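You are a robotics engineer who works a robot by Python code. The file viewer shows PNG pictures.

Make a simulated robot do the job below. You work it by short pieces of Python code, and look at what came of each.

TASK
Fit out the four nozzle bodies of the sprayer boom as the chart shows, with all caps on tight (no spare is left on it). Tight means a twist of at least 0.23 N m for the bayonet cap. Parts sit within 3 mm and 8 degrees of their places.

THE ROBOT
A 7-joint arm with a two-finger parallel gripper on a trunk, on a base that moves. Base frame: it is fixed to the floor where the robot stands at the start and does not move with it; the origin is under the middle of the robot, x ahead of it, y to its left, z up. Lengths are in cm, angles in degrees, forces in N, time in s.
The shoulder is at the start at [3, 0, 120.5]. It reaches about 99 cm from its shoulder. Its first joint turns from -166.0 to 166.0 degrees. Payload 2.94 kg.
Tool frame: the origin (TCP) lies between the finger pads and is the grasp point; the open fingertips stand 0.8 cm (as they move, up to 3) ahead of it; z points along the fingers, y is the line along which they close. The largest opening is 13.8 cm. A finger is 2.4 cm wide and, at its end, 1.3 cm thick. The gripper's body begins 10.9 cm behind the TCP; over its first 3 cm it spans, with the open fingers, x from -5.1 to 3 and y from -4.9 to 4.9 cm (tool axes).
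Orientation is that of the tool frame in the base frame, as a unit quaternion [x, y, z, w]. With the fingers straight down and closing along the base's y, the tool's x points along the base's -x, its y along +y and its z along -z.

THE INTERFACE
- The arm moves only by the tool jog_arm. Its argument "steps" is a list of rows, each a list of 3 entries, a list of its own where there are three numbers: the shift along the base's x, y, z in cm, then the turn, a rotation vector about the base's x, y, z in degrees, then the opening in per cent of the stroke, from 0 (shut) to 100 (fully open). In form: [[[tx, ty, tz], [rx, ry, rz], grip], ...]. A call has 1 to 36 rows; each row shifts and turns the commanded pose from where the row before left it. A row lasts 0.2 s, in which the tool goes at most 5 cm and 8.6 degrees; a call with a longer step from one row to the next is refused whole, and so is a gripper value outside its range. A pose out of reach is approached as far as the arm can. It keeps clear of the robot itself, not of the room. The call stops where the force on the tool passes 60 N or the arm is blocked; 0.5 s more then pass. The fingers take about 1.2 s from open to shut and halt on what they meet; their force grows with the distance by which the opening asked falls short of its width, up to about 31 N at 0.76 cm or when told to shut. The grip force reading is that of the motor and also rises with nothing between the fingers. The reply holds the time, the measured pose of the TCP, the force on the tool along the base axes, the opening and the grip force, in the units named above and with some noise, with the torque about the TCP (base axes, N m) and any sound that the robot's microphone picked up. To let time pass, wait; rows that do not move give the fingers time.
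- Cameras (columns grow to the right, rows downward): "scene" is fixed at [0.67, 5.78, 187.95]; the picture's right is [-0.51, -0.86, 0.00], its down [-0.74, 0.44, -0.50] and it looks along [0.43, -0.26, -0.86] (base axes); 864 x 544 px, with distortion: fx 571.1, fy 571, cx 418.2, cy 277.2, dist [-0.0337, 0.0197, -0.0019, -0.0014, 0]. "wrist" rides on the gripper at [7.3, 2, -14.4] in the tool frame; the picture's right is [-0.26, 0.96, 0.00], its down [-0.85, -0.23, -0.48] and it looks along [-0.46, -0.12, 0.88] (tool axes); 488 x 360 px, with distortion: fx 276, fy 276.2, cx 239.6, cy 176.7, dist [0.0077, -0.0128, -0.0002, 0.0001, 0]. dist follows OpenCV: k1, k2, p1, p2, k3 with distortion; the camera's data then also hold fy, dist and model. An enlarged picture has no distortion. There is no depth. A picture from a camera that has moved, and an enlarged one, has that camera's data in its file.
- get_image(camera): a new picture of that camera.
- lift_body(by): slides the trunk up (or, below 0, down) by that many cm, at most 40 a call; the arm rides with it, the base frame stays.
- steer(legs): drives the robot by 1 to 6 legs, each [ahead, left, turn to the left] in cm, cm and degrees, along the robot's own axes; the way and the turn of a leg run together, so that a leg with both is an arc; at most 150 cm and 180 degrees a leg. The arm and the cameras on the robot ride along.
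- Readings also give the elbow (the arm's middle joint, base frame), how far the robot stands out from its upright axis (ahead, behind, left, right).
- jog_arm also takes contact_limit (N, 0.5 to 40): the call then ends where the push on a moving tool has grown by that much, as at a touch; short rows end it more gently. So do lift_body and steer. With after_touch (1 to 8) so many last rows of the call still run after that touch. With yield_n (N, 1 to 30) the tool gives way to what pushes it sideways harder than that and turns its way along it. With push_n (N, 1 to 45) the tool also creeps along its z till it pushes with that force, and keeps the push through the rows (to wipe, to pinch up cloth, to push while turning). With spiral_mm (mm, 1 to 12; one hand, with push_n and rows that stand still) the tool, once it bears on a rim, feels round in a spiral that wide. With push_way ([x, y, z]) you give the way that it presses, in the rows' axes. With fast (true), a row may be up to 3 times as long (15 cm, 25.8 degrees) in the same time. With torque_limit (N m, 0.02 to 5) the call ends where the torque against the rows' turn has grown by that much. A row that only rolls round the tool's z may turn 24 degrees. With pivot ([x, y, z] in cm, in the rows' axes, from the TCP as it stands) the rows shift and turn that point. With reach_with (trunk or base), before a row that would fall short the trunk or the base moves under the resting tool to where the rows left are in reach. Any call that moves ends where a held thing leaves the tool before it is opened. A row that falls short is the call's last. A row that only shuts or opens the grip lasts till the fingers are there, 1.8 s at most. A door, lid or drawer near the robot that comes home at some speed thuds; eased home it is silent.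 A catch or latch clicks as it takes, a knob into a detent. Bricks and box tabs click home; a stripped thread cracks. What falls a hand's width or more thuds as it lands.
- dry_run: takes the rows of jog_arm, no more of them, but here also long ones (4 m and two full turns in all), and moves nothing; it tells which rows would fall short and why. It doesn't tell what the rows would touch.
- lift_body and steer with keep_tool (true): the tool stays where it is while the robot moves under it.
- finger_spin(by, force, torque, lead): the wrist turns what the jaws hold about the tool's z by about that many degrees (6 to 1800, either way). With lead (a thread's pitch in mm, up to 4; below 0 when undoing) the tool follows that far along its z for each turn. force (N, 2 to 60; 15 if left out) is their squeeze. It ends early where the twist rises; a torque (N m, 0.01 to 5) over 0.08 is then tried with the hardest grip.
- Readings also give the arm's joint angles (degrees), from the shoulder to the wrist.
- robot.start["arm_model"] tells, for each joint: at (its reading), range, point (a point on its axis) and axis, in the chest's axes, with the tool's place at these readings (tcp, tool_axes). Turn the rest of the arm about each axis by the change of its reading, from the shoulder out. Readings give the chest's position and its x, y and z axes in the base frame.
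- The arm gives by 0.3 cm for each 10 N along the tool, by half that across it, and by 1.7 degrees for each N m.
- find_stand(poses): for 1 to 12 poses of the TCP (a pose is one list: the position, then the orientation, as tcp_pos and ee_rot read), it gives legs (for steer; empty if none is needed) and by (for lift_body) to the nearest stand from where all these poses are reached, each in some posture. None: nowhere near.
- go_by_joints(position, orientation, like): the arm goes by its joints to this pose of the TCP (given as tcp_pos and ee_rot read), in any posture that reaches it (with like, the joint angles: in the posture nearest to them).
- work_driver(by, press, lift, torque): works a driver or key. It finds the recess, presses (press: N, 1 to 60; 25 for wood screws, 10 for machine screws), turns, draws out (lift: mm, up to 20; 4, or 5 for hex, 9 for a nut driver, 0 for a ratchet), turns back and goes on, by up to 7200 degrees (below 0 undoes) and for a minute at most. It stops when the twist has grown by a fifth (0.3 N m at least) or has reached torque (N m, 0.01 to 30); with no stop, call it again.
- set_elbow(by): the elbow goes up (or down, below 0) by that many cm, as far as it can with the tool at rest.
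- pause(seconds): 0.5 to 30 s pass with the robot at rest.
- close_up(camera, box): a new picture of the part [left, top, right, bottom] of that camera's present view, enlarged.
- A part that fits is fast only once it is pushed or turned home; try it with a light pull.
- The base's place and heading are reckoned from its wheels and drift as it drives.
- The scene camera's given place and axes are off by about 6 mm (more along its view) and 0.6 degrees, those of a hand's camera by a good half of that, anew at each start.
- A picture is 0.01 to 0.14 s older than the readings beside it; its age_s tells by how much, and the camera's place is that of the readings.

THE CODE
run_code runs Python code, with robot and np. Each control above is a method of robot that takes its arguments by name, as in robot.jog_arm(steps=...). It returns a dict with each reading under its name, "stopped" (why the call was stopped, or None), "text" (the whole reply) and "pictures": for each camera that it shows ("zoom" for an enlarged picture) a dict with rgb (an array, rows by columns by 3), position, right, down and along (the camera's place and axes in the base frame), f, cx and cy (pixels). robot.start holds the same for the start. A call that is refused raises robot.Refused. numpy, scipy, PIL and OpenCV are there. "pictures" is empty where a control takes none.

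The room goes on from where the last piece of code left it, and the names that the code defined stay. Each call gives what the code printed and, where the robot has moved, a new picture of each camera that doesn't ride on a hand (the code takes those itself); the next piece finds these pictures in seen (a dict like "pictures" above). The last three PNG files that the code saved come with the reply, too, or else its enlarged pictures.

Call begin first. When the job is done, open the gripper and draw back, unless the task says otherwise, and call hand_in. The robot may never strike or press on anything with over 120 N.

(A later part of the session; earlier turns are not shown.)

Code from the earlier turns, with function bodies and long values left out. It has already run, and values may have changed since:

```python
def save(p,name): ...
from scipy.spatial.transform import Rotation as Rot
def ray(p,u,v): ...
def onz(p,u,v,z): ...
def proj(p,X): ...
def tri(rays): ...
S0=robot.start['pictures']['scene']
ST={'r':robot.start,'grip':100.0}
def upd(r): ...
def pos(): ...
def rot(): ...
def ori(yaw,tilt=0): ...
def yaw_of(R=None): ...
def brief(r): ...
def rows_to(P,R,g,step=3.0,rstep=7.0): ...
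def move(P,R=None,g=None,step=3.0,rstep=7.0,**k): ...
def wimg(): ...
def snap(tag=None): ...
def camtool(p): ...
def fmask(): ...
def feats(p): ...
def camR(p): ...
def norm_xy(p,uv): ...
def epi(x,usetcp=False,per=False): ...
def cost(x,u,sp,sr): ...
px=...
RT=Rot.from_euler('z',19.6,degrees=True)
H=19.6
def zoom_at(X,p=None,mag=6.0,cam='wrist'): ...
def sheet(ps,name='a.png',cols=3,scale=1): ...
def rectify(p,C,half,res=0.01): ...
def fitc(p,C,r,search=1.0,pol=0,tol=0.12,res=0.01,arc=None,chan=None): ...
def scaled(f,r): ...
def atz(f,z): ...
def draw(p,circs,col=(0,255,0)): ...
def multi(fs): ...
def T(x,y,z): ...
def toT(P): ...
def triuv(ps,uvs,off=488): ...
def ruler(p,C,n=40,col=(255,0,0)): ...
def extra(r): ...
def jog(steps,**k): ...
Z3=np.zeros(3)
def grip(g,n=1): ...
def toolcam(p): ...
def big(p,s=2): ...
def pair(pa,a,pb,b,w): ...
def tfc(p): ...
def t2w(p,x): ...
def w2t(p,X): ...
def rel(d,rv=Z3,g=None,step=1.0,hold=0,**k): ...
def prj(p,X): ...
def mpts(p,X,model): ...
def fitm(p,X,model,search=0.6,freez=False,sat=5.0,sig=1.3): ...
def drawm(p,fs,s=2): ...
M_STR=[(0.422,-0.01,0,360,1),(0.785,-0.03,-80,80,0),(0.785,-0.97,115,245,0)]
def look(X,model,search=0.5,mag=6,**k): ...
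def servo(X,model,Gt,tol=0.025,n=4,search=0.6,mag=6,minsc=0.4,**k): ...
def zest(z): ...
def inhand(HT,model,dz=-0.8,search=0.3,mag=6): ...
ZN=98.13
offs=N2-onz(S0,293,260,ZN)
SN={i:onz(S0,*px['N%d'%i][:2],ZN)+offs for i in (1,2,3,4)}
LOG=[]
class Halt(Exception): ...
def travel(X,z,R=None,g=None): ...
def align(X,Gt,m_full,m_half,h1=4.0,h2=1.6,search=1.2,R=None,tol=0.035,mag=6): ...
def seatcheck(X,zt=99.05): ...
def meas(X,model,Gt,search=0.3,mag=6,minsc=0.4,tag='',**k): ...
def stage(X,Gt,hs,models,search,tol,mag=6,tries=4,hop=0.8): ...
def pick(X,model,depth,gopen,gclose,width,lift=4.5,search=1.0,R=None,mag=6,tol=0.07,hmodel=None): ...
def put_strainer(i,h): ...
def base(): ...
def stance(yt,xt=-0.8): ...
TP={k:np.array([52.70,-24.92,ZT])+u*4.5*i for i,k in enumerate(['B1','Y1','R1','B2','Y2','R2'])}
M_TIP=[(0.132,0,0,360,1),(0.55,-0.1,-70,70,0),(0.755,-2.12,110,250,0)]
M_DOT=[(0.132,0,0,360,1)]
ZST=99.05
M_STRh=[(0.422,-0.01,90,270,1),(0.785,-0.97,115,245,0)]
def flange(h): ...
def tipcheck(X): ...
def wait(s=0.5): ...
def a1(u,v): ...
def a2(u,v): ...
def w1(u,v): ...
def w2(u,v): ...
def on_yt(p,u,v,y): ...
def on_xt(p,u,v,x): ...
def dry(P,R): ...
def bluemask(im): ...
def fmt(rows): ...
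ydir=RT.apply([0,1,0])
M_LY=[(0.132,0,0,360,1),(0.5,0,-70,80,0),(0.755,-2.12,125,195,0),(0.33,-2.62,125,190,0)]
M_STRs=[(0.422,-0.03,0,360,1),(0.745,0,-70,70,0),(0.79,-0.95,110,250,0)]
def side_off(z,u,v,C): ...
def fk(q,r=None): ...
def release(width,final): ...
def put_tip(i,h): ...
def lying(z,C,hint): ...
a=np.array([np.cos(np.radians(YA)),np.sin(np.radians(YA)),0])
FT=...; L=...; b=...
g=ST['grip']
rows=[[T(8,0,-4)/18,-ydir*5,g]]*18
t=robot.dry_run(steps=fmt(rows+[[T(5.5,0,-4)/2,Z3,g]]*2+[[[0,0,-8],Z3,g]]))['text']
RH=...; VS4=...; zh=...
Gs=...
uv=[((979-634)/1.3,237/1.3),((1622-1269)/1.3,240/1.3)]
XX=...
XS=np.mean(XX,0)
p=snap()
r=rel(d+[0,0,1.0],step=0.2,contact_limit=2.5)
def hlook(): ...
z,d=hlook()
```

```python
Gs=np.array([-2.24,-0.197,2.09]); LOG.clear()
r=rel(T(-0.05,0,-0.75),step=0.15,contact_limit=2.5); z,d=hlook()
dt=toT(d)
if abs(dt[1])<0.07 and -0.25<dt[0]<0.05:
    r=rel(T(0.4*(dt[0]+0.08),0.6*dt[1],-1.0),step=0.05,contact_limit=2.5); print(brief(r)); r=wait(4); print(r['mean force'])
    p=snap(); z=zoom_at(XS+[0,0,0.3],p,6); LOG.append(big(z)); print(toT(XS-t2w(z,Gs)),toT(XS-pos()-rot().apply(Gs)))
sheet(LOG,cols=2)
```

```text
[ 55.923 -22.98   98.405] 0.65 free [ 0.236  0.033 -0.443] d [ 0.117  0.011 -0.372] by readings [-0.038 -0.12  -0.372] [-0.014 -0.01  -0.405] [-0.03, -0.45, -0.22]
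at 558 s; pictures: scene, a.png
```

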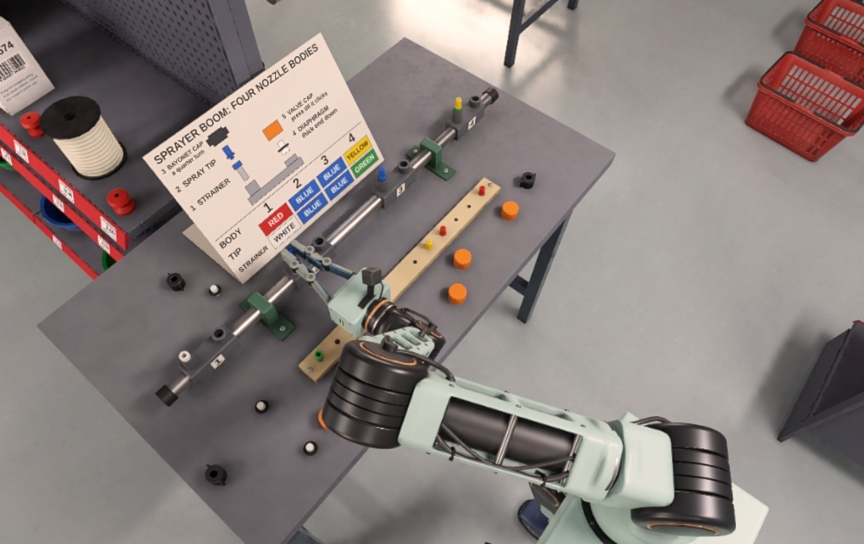

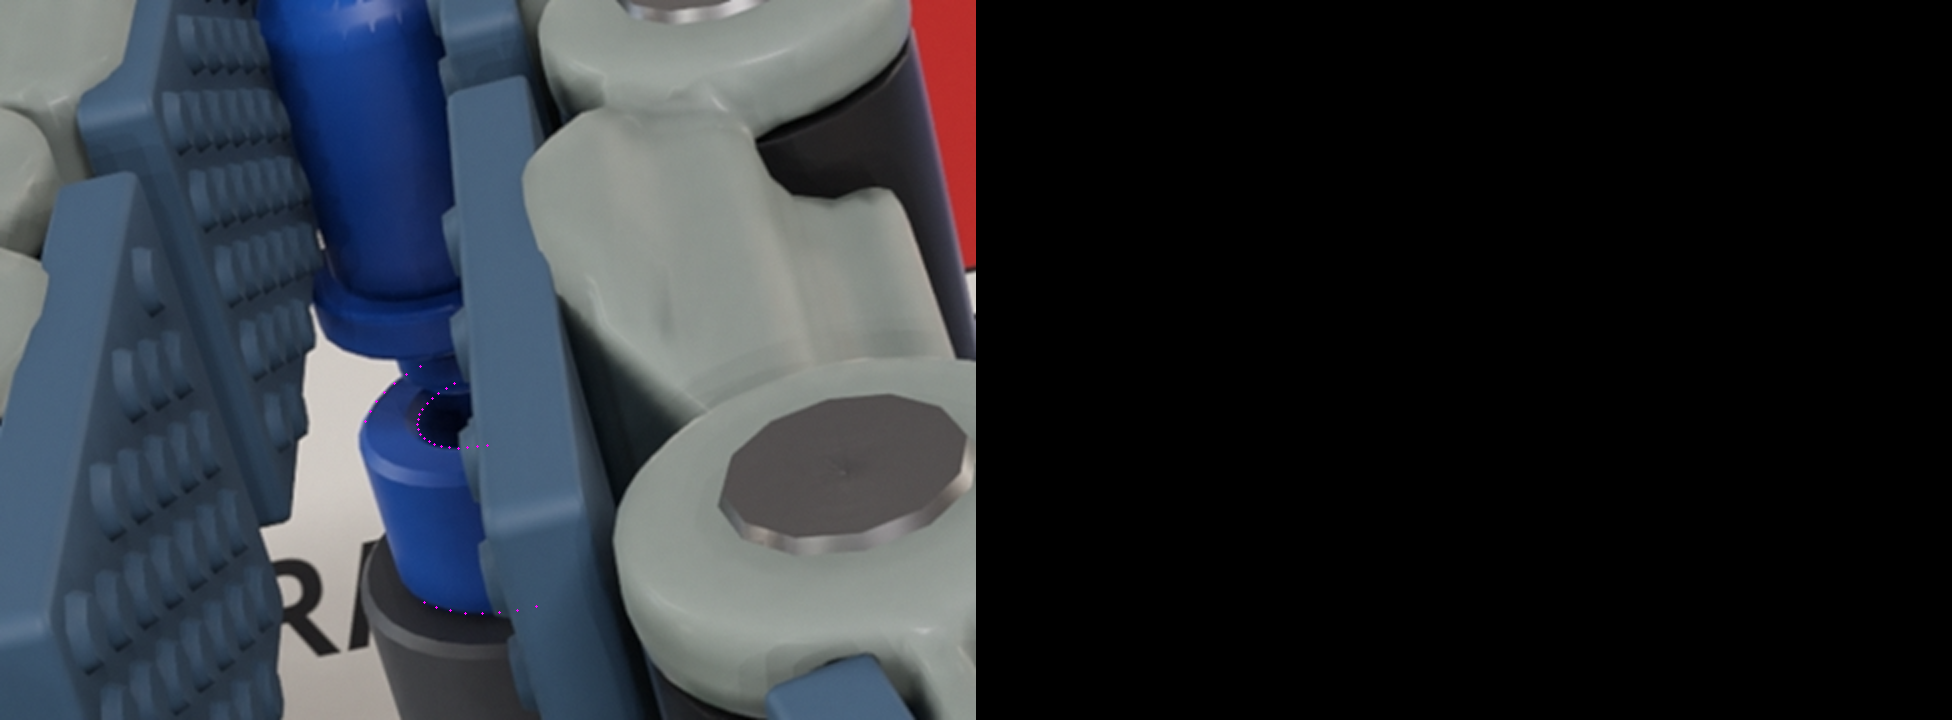

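```python
F0=np.array(wait(4)['mean force']); print(F0)
r=rel(T(0.05,0,-1.1),step=0.05,contact_limit=2.5); print(brief(r)); r=wait(4); print(toT(np.array(r['mean force'])-F0))
p=snap(); z=zoom_at(XS+[0,0,0.3],p,6); print(toT(XS-t2w(z,Gs)),toT(XS-pos()-rot().apply(Gs))); sheet([big(z,3)],cols=1)
```

```text
[ 0.02  0.04 -0.05]
  NOTE: ["stopped in row 22: the force on the tool changed by as much as was asked; the commanded pose now lies on the row's line, as far along as the tool got"]
t 566.6 pos [ 58.55  -3.89 100.  ] ypr [-87.24 -70.28  92.92] F [0.1, -0.2, 2.1] T [-0.02, 0.0, -0.04] open 1.20 gf 21.5 stop stopped in row 22: the force on the tool changed by as much as was asked; the commanded pose now lies on the row's line, as far along as the tool got
[ 0.082 -0.305  0.53 ]
[-0.16  -0.096  0.466] [-0.209 -0.013  0.611]
at 571 s; pictures: scene, a.png
```

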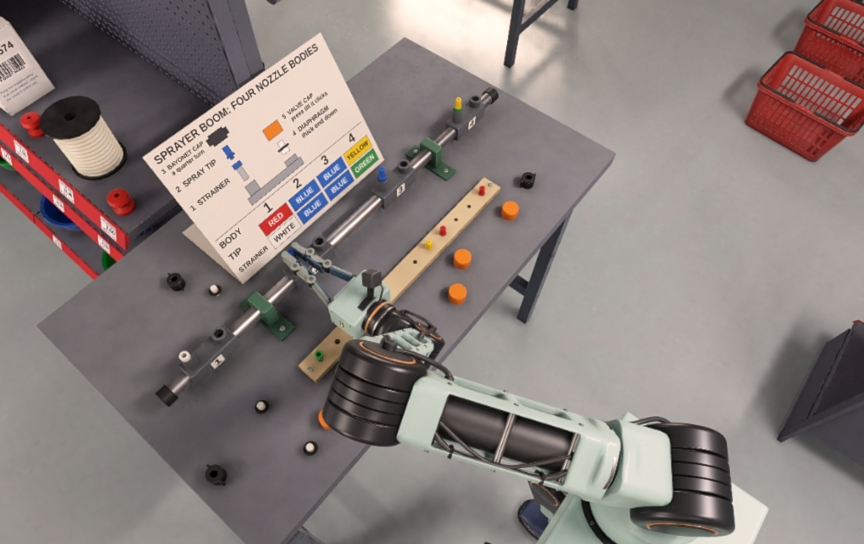

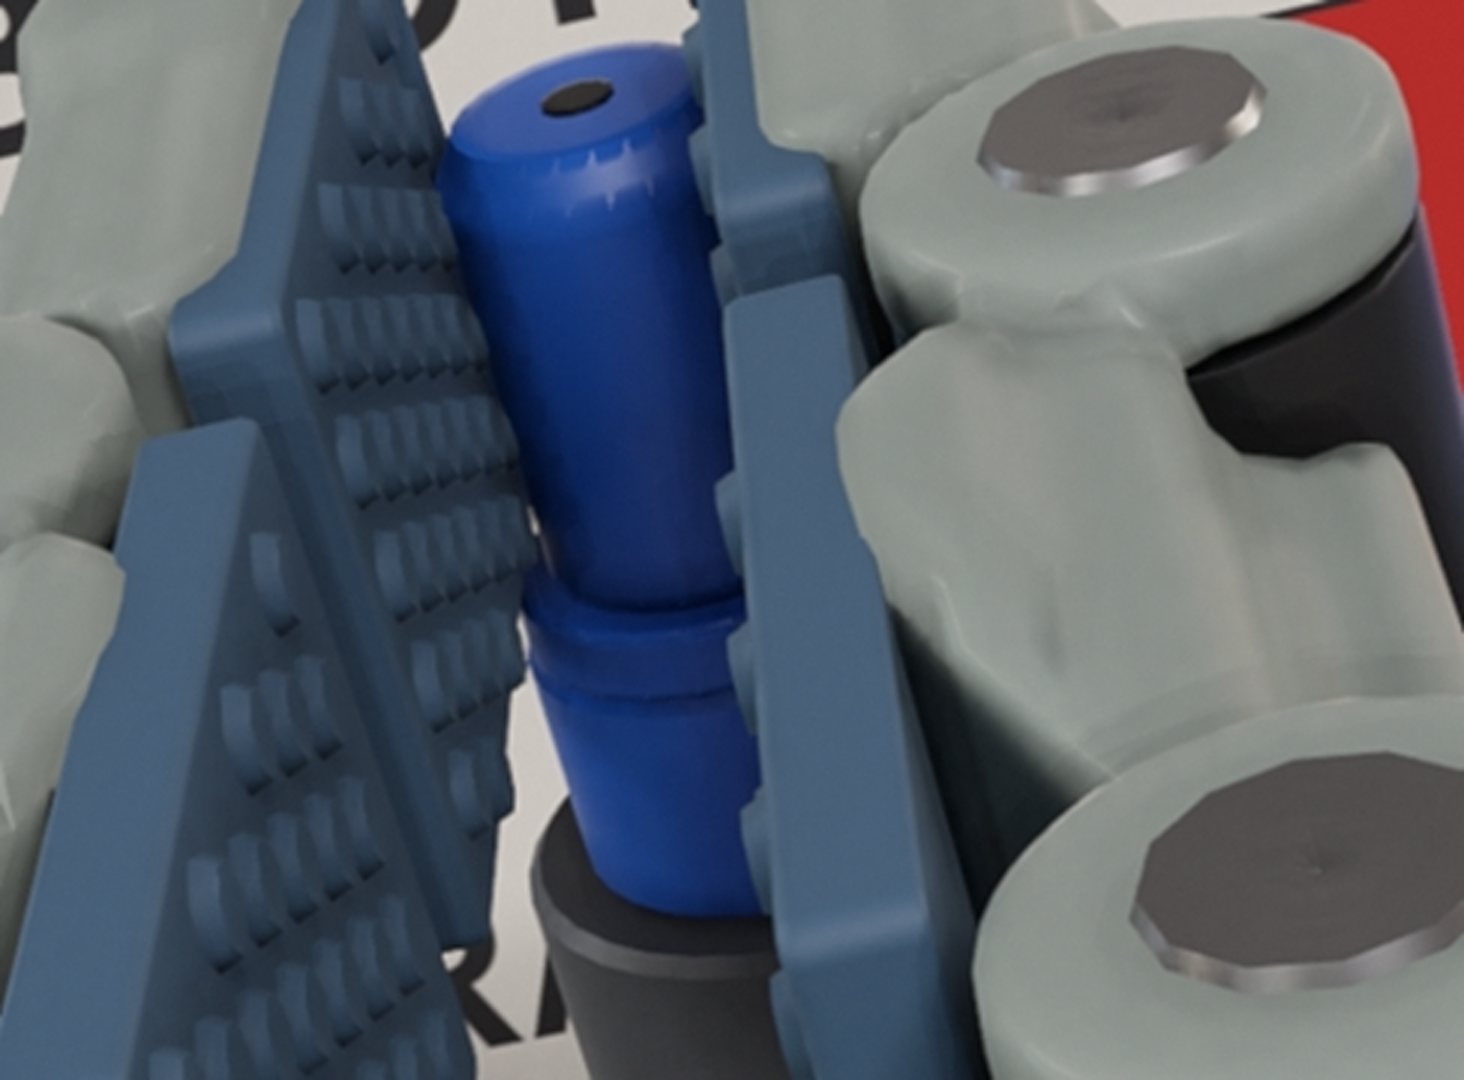

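```python
def relieve(F0,n=8,tl=0.13,tz=0.3,gain=0.1):
    for i in range(n):
        Fm=np.array(wait(4)['mean force'])-F0; print('  load',toT(Fm))
        if np.hypot(*Fm[:2])<tl and Fm[2]<tz and Fm[2]>-0.15: return True
        d=np.clip(Fm*gain,-0.04,0.04); d[2]=np.clip((Fm[2]-0.05)*0.05,-0.03,0.03)
        rel(d)
    return False
ok=relieve(F0)
p=snap(); z=zoom_at(XS+[0,0,0.3],p,6); print(ok,toT(XS-t2w(z,Gs)),toT(XS-pos()-rot().apply(Gs))); sheet([big(z,3)],cols=1)
```

```text
load [-0.002 -0.095  0.42 ]
  load [ 0.141 -0.082  0.48 ]
  load [ 0.166 -0.101  0.47 ]
  load [ 0.19  -0.004  0.46 ]
  load [ 0.147 -0.243  0.48 ]
  load [-0.014 -0.069  0.18 ]
True [-0.242  0.1    0.58 ] [-0.084 -0.037  0.548]
at 597 s; pictures: scene, a.png
```

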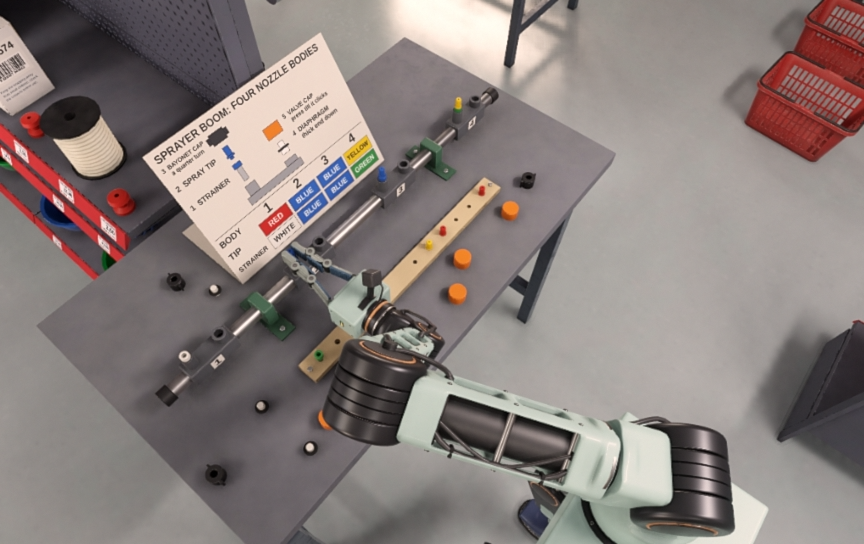

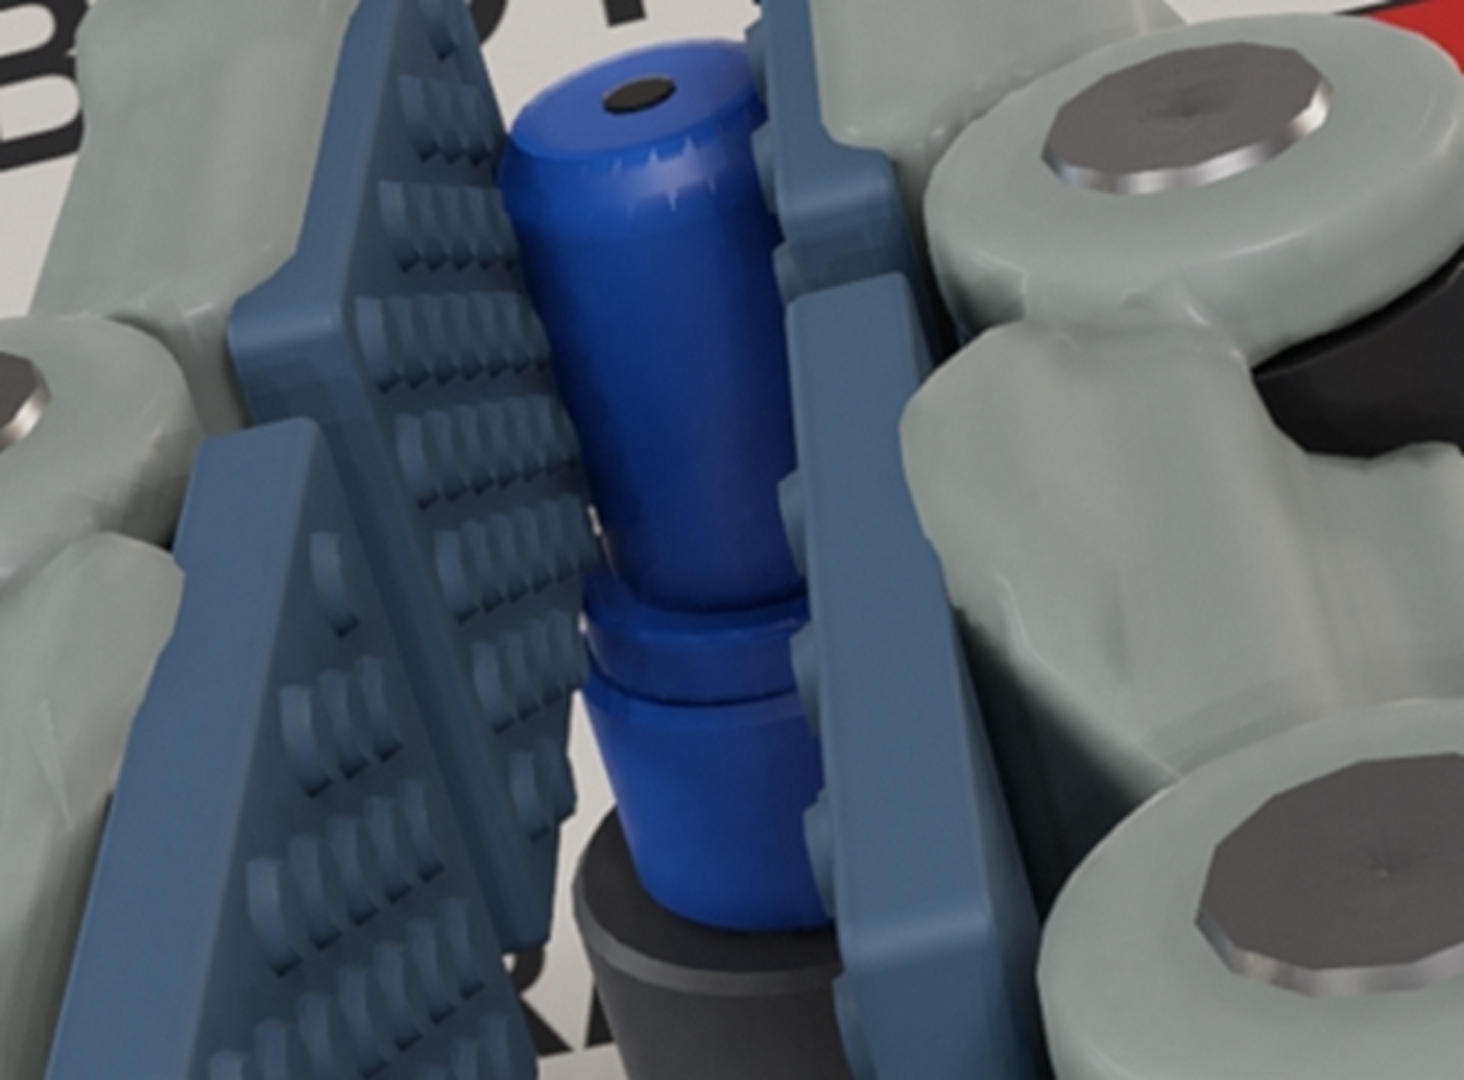

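```python
LOG.clear()
for gq in (6.0,11.2,14,21):
    grip(gq); r=wait(0.6); z=zoom_at(XS+[0,0,0.6],None,6); LOG.append(z['rgb']); print(gq,r['opening'],r['grip_force'],r['mean force'])
sheet(LOG,cols=4)
```

```text
6.0 1.2 10.1 [0.06, -0.23, -0.29]
11.2 1.49 0.1 [-0.38, 0.05, -0.12]
14 1.88 0.1 [-0.23, 0.37, 0.16]
21 2.88 0.1 [-0.14, 0.02, -0.54]
at 602 s; pictures: scene, a.png
```

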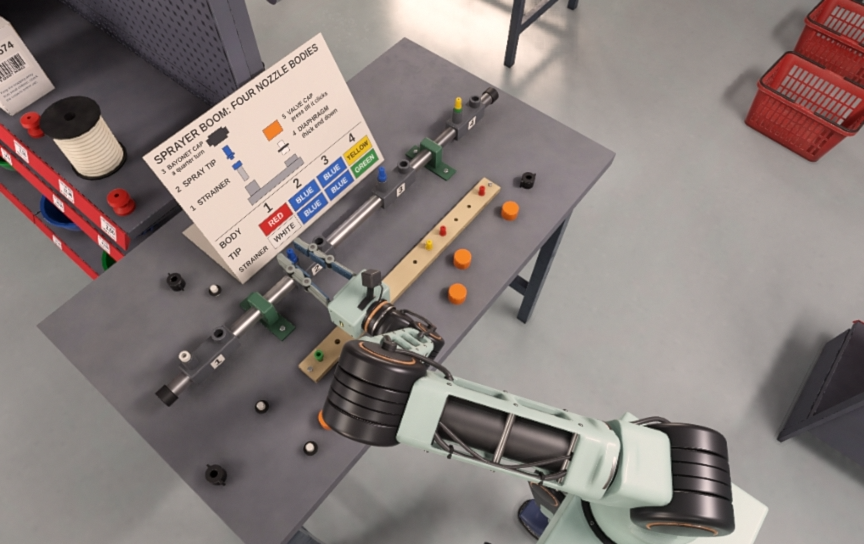

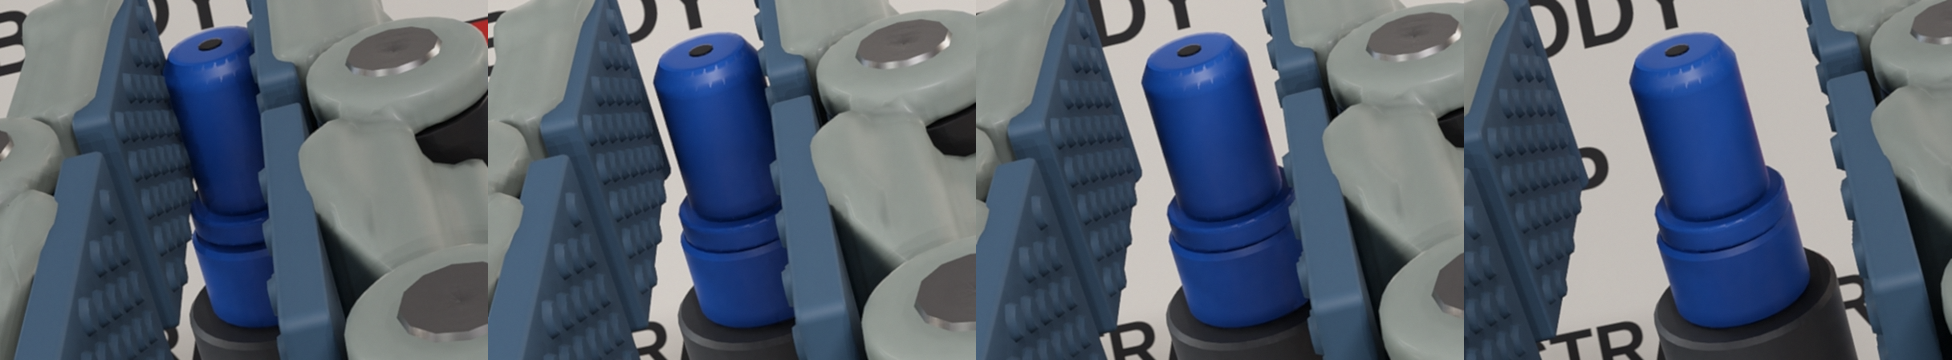

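```python
r=rel(T(-4,0,0.5),step=0.7); r=move(T(48,-23,118),RH,step=2); print(r['joint angles'])
q0=np.array(r['joint angles']); q1=np.array([35,15,40,100,-10,70,0.]); WP=[]
for s in (0.25,0.5,0.75,1.0):
    q=q0+(q1-q0)*s; q[1]-=10*np.sin(np.pi*s)**0.7 if s<1 else 0; P,R,pts=fk(q); WP.append((q,P,R)); print(q.round(0),toT(P).round(0),'wrist',toT(pts[5]).round(0))
WP[-1]=(q1,T(30,-24,118),ori(H))
if min(w[1][2] for w in WP)>110 and max(toT(w[1])[0] for w in WP)<62:
    for q,P,R in WP:
        r=upd(robot.go_by_joints(position=list(map(float,P)),orientation=list(map(float,R.as_quat())),like=list(map(float,q)))); print(toT(pos()).round(1),r['joint angles'],extra(r))
        if r['stopped']: break
    b,hd=base(); d=Rot.from_euler('z',H-hd,degrees=True).apply([-0.8-b[0],-18-b[1],0])
    r=upd(robot.steer(legs=[[float(d[0]),float(d[1]),0]])); print(base(),extra(r)); r=wait(1); print(brief(r),r['joint angles'])
```

```text
[-41.5, 39.3, -48.0, 136.3, 1.1, -75.5, -152.3]
[ -22.   25.  -26.  127.   -2.  -39. -114.] [ 51. -25. 113.] wrist [ 26. -23. 123.]
[ -3.  17.  -4. 118.  -4.  -3. -76.] [ 49. -23. 113.] wrist [ 29. -22. 131.]
[ 16.  13.  18. 109.  -7.  34. -38.] [ 42. -22. 114.] wrist [ 31. -22. 139.]
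[ 35.  15.  40. 100. -10.  70.   0.] [ 32. -23. 117.] wrist [ 33. -23. 145.]
[ 51.  -24.6 113.4] [-22.7, 25.7, -26.7, 127.2, -2.2, -39.4, -113.4] []
[ 49.  -22.9 112.6] [-2.6, 17.1, -3.5, 118.2, -3.9, -2.9, -76.8] []
[ 42.2 -22.1 114.3] [14.1, 13.2, 15.9, 109.1, -6.4, 33.6, -38.7] []
[ 30. -24. 118.] [37.4, 9.7, 38.9, 104.8, -6.6, 67.5, 3.8] []
(array([ -1.514, -17.846]), 19.4) []
t 614.4 pos [ 47.9   -4.33 117.94] ypr [19.11 -0.11  0.02] F [1.3, -0.6, -0.6] T [-0.01, 0.03, 0.01] open 2.88 gf 0.0 stop None [37.3, 9.8, 38.8, 104.7, -6.7, 67.6, 3.8]
at 614 s; pictures: scene
```

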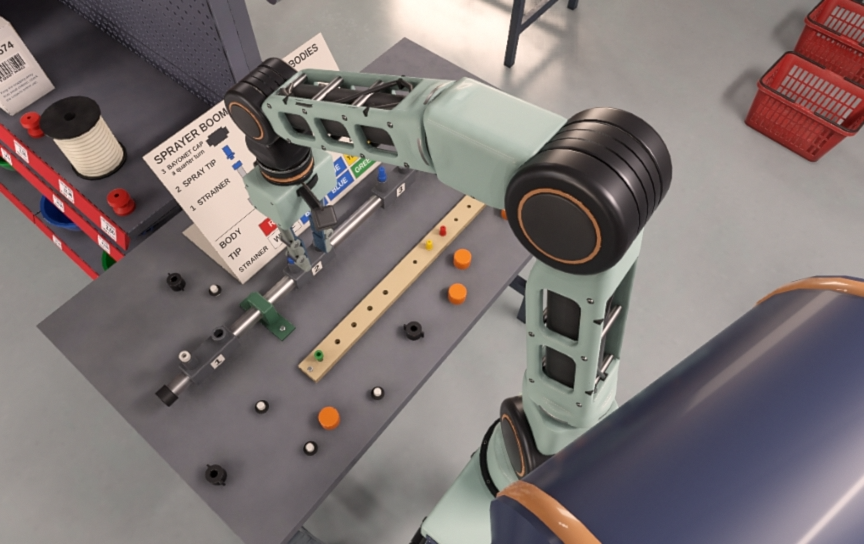

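```python
OFF=np.array([0.,0.3,0])
def conc(hd,hf):
    p=snap(); z=zoom_at(t2w(p,hd+[0,0,1.6]),p,6)
    fs=fitm(z,t2w(z,hf+[0,0,0.02]),[(0.785,-0.97,150,260,0)],0.2); fd=fitm(z,t2w(z,hd),M_DOT,0.15)
    LOG.append(drawm(z,[fs,fd],1)); e=w2t(z,fs['C'])-hf; print('  strainer minus flange (tool)',e[:2],'sc %.2f'%fs['score'],'dot',w2t(z,fd['C'])-hd,'top %.2f'%(zest(z)-hd[2]))
    return e
try:
    h=pick(TP['R1'],M_TIP,1.25,21,3.8,1.2,lift=3.0,hmodel=M_DOT,tol=0.09,search=1.3)
    hd,hf=flange(h); Gt=np.r_[(hf*0.7+hd*0.3)[:2],h[2]+2.65]; X=np.r_[(SN[1]+OFF)[:2],ZST]
    travel(X,X[2]+Gt[2]+3.5)
    X,z,f=stage(X,Gt,[3.5,2.2,1.2],[M_STR,M_STRh,M_STRh],1.3,0.05)
    d=f['d']; rel([0.5*d[0],0.5*d[1],d[2]+0.4],step=0.3); F0=np.array(wait(5)['mean force']); print(F0)
    r=rel([0,0,-1.4],step=0.06,contact_limit=2.5)
    conc(hd,hf); print(relieve(F0)); conc(hd,hf)
finally: sheet(LOG,cols=4)
```

```text
h2.0 X [ 55.593 -33.413  91.72 ] sc 0.96 d [ 0.049  0.105 -1.967]
   h0.6 X [ 55.508 -33.448  91.72 ] sc 0.93 d [-0.075  0.003 -0.651]
   h-1.2 X [ 55.632 -33.523  91.72 ] sc 0.94 d [ 0.009 -0.052  1.24 ]
  gripped t 625.0 pos [ 55.54 -33.3   92.71] ypr [19.58 -0.06 -0.34] F [0.7, -0.1, 0.1] T [0.02, 0.01, -0.01] open 1.19 gf 20.3 stop None
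  before [ 0.069 -0.22   1.031] in hand [ 0.005 -0.23   1.031] sc 0.95 open 1.19
  dot [ 0.008 -0.229  1.031] flange [ 0.028 -0.217  3.151] sc 0.95 [(np.float64(-0.0), 0.85)]
   h3.5 X [52.522 20.363 99.05 ] sc 0.78 d [ 0.376 -0.141 -3.616]
   h2.2 X [52.467 20.105 99.05 ] sc 0.95 d [ 0.    -0.067 -2.267]
   h1.2 X [52.621 20.27  99.05 ] sc 0.86 d [ 0.024  0.046 -1.327]
   again X [52.623 20.269 99.05 ] sc 0.85 d [-0.006 -0.004 -1.329]
[-0.11  0.15 -0.13]
  NOTE: ["stopped in row 19: the force on the tool changed by as much as was asked; the commanded pose now lies on the row's line, as far along as the tool got"]
  strainer minus flange (tool) [-0.206  0.005] sc 0.84 dot [0.    0.003 0.   ] top 101.11
  load [ 0.099 -0.11   0.11 ]
  load [ 0.174 -0.168  0.15 ]
  load [ 0.121 -0.256  0.09 ]
  load [ 0.057 -0.286  0.23 ]
  load [ 0.205 -0.02   0.1  ]
  load [ 0.048 -0.134  0.17 ]
  load [ 0.158 -0.301 -0.04 ]
  load [-0.034 -0.126  0.12 ]
False
  strainer minus flange (tool) [-0.064  0.091] sc 0.88 dot [-0.001  0.005  0.   ] top 101.15
at 686 s; pictures: scene, a.png
```

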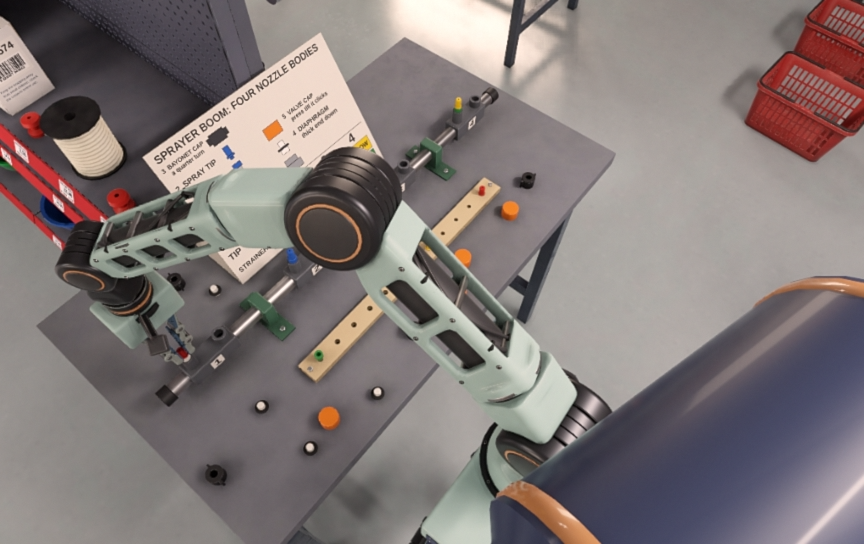

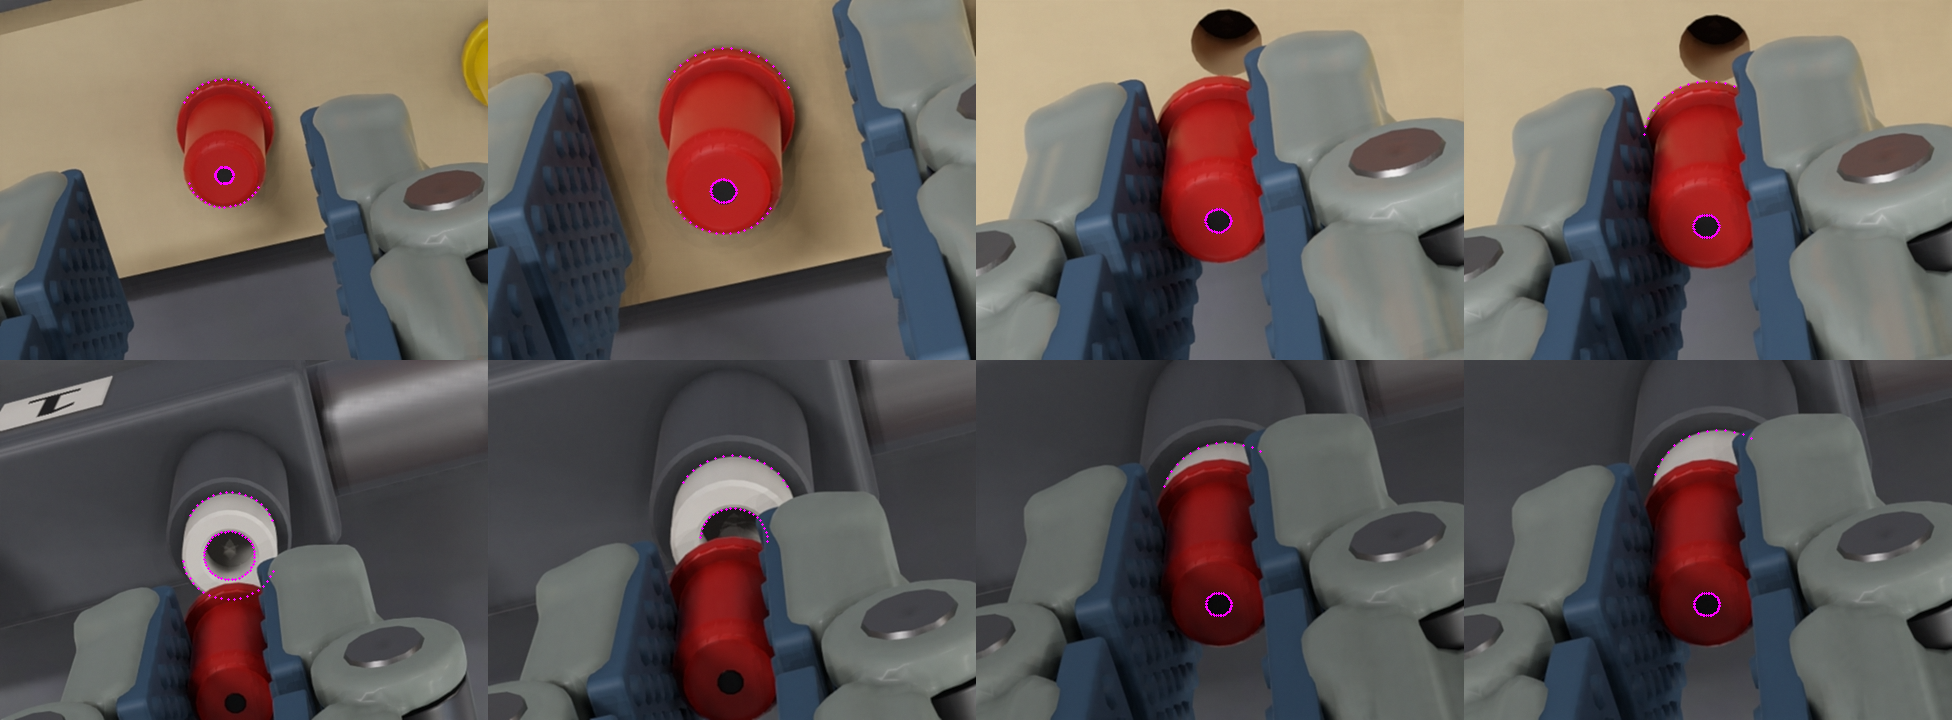

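```python
LOG.clear()
for it in range(14):
    e=conc(hd,hf)
    if np.hypot(*e[:2])<0.035: break
    d=rot().apply([e[0],e[1],0])*0.55; n=np.linalg.norm(d); d=d*min(1,0.05/n); rel(d)
print(np.array(wait(6)['mean force'])); e=conc(hd,hf)
sheet([LOG[-1]],cols=1,scale=3)
```

```text
strainer minus flange (tool) [-0.064  0.092] sc 0.88 dot [-0.     0.006  0.   ] top 101.15
  strainer minus flange (tool) [0.008 0.025] sc 0.95 dot [-0.     0.006  0.   ] top 101.05
[ 0.06 -0.01 -0.14]
  strainer minus flange (tool) [0.011 0.026] sc 0.96 dot [-0.     0.006  0.   ] top 101.06
at 694 s; pictures: scene, a.png
```

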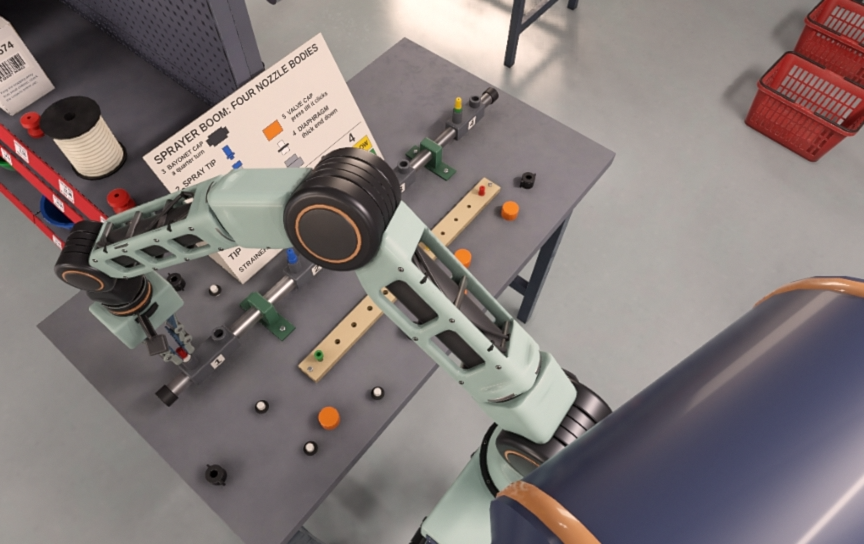

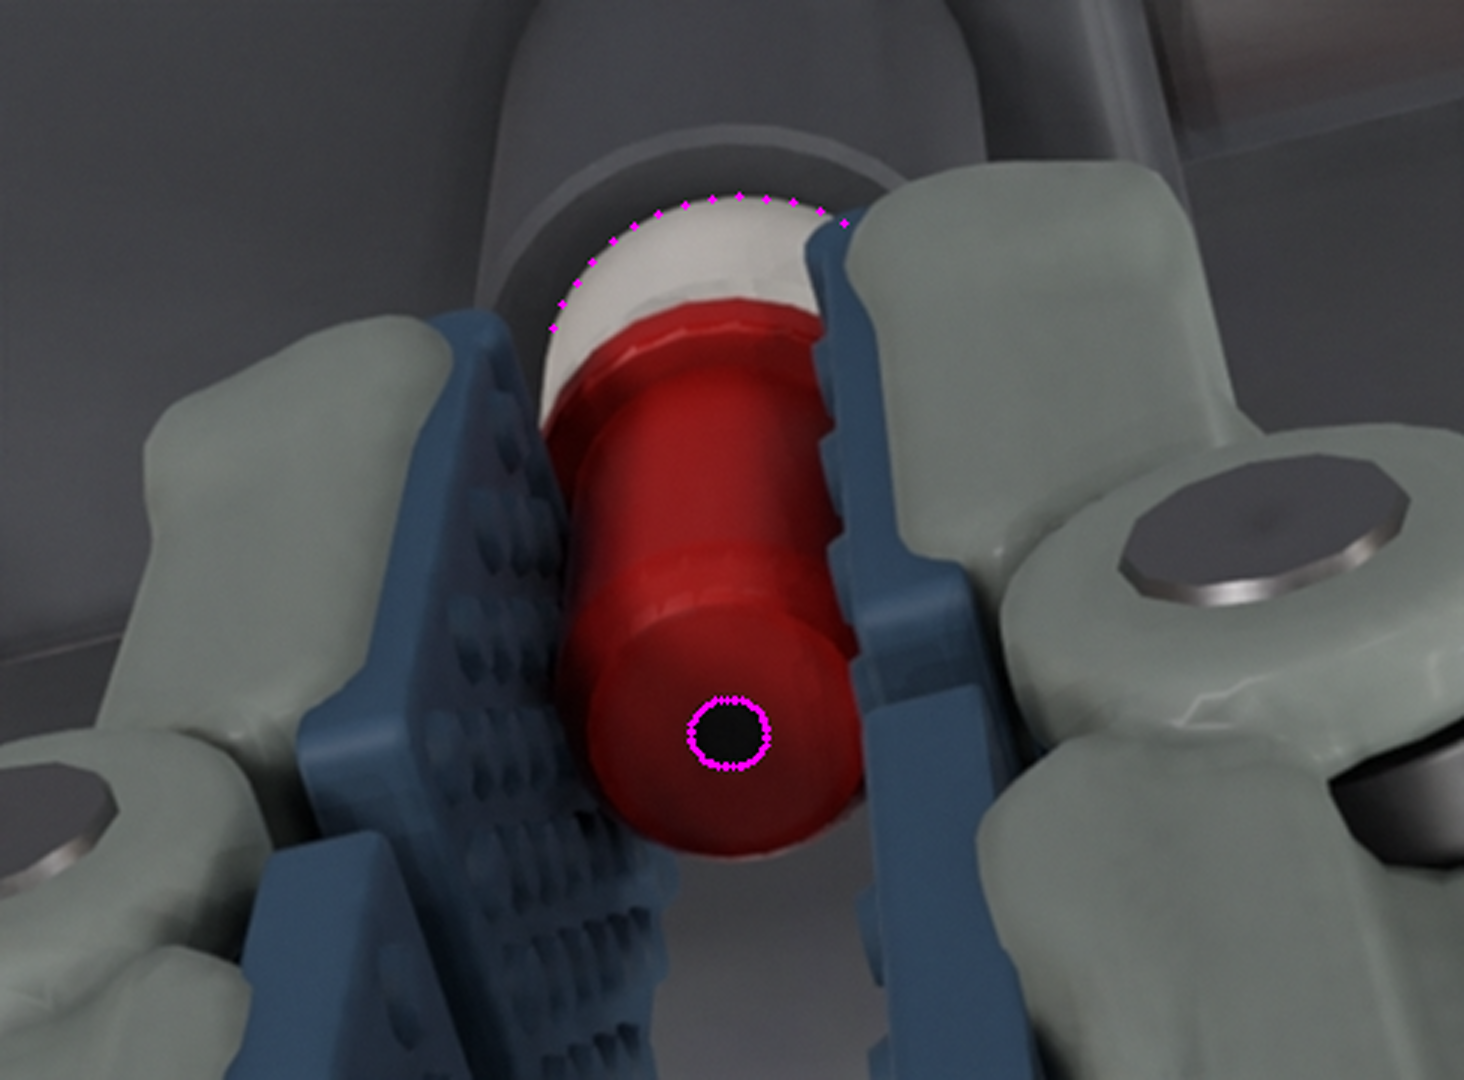

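```python
LOG.clear()
for gq in (6.1,11.2,14,21):
    grip(gq); r=wait(0.6); p=wimg(); z=zoom_at(t2w(p,hd+[0,0,1.2]),p,6); LOG.append(z['rgb']); print(gq,r['opening'],r['grip_force'],r['mean force'])
sheet(LOG,cols=4)
```

```text
6.1 1.19 10.3 [-0.34, -0.02, -0.16]
11.2 1.51 0.1 [-0.1, 0.13, 0.33]
14 1.92 0.0 [-0.19, -0.02, 0.03]
21 2.91 0.1 [-0.12, 0.15, 0.24]
at 699 s; pictures: scene, a.png
```

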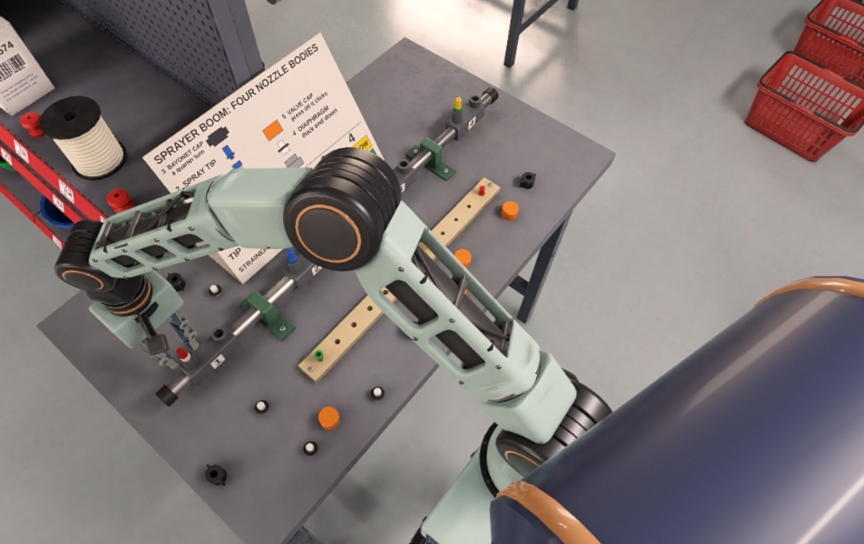

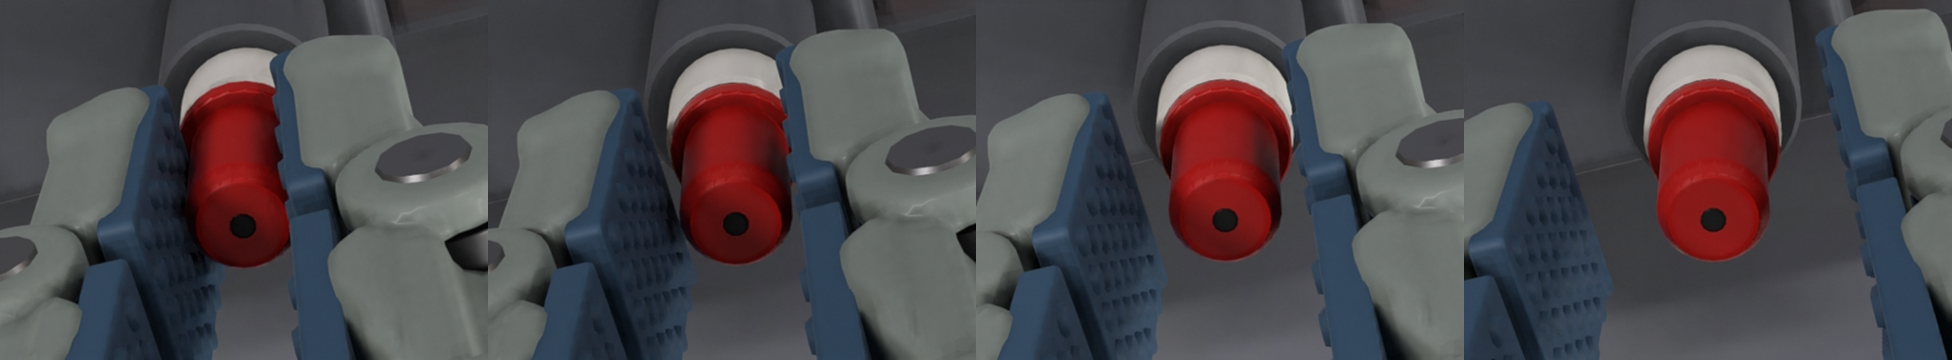

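```python
SN[1]=np.array([52.22,20.3,ZN]); OFF=np.array([0.35,-0.05,0])
rel([0,0,3.5],step=0.7); wait(); a_=tipcheck(SN[1]+OFF)
ZC=91.0
BC={k:onz(S0,*px[k][:2],ZC)+offs for k in ('bA','bB','bC','bD')}; print({k:toT(v).round(1) for k,v in BC.items()})
C0=BC['bC']; VB=[]
travel(C0,108,g=60)
for off in [(0,0,7),(0,0,16),(9,0,7),(1,9,8)]:
    r=move(C0+RT.apply(off),ori(H)); p=snap(); VB.append(zoom_at(C0,p,3.3))
sheet(VB,cols=2,scale=2)
```

```text
tip top [ 52.686  20.293 101.2  ] strainer [52.688 20.272 99.05 ] diff [-0.002  0.02   2.15 ]
{'bA': array([40.3, 11.5, 91. ]), 'bB': array([74.7, -7.7, 91. ]), 'bC': array([ 31.8, -29.6,  91. ]), 'bD': array([ 35.7, -73.5,  91. ])}
at 712 s; pictures: scene, a.png
```

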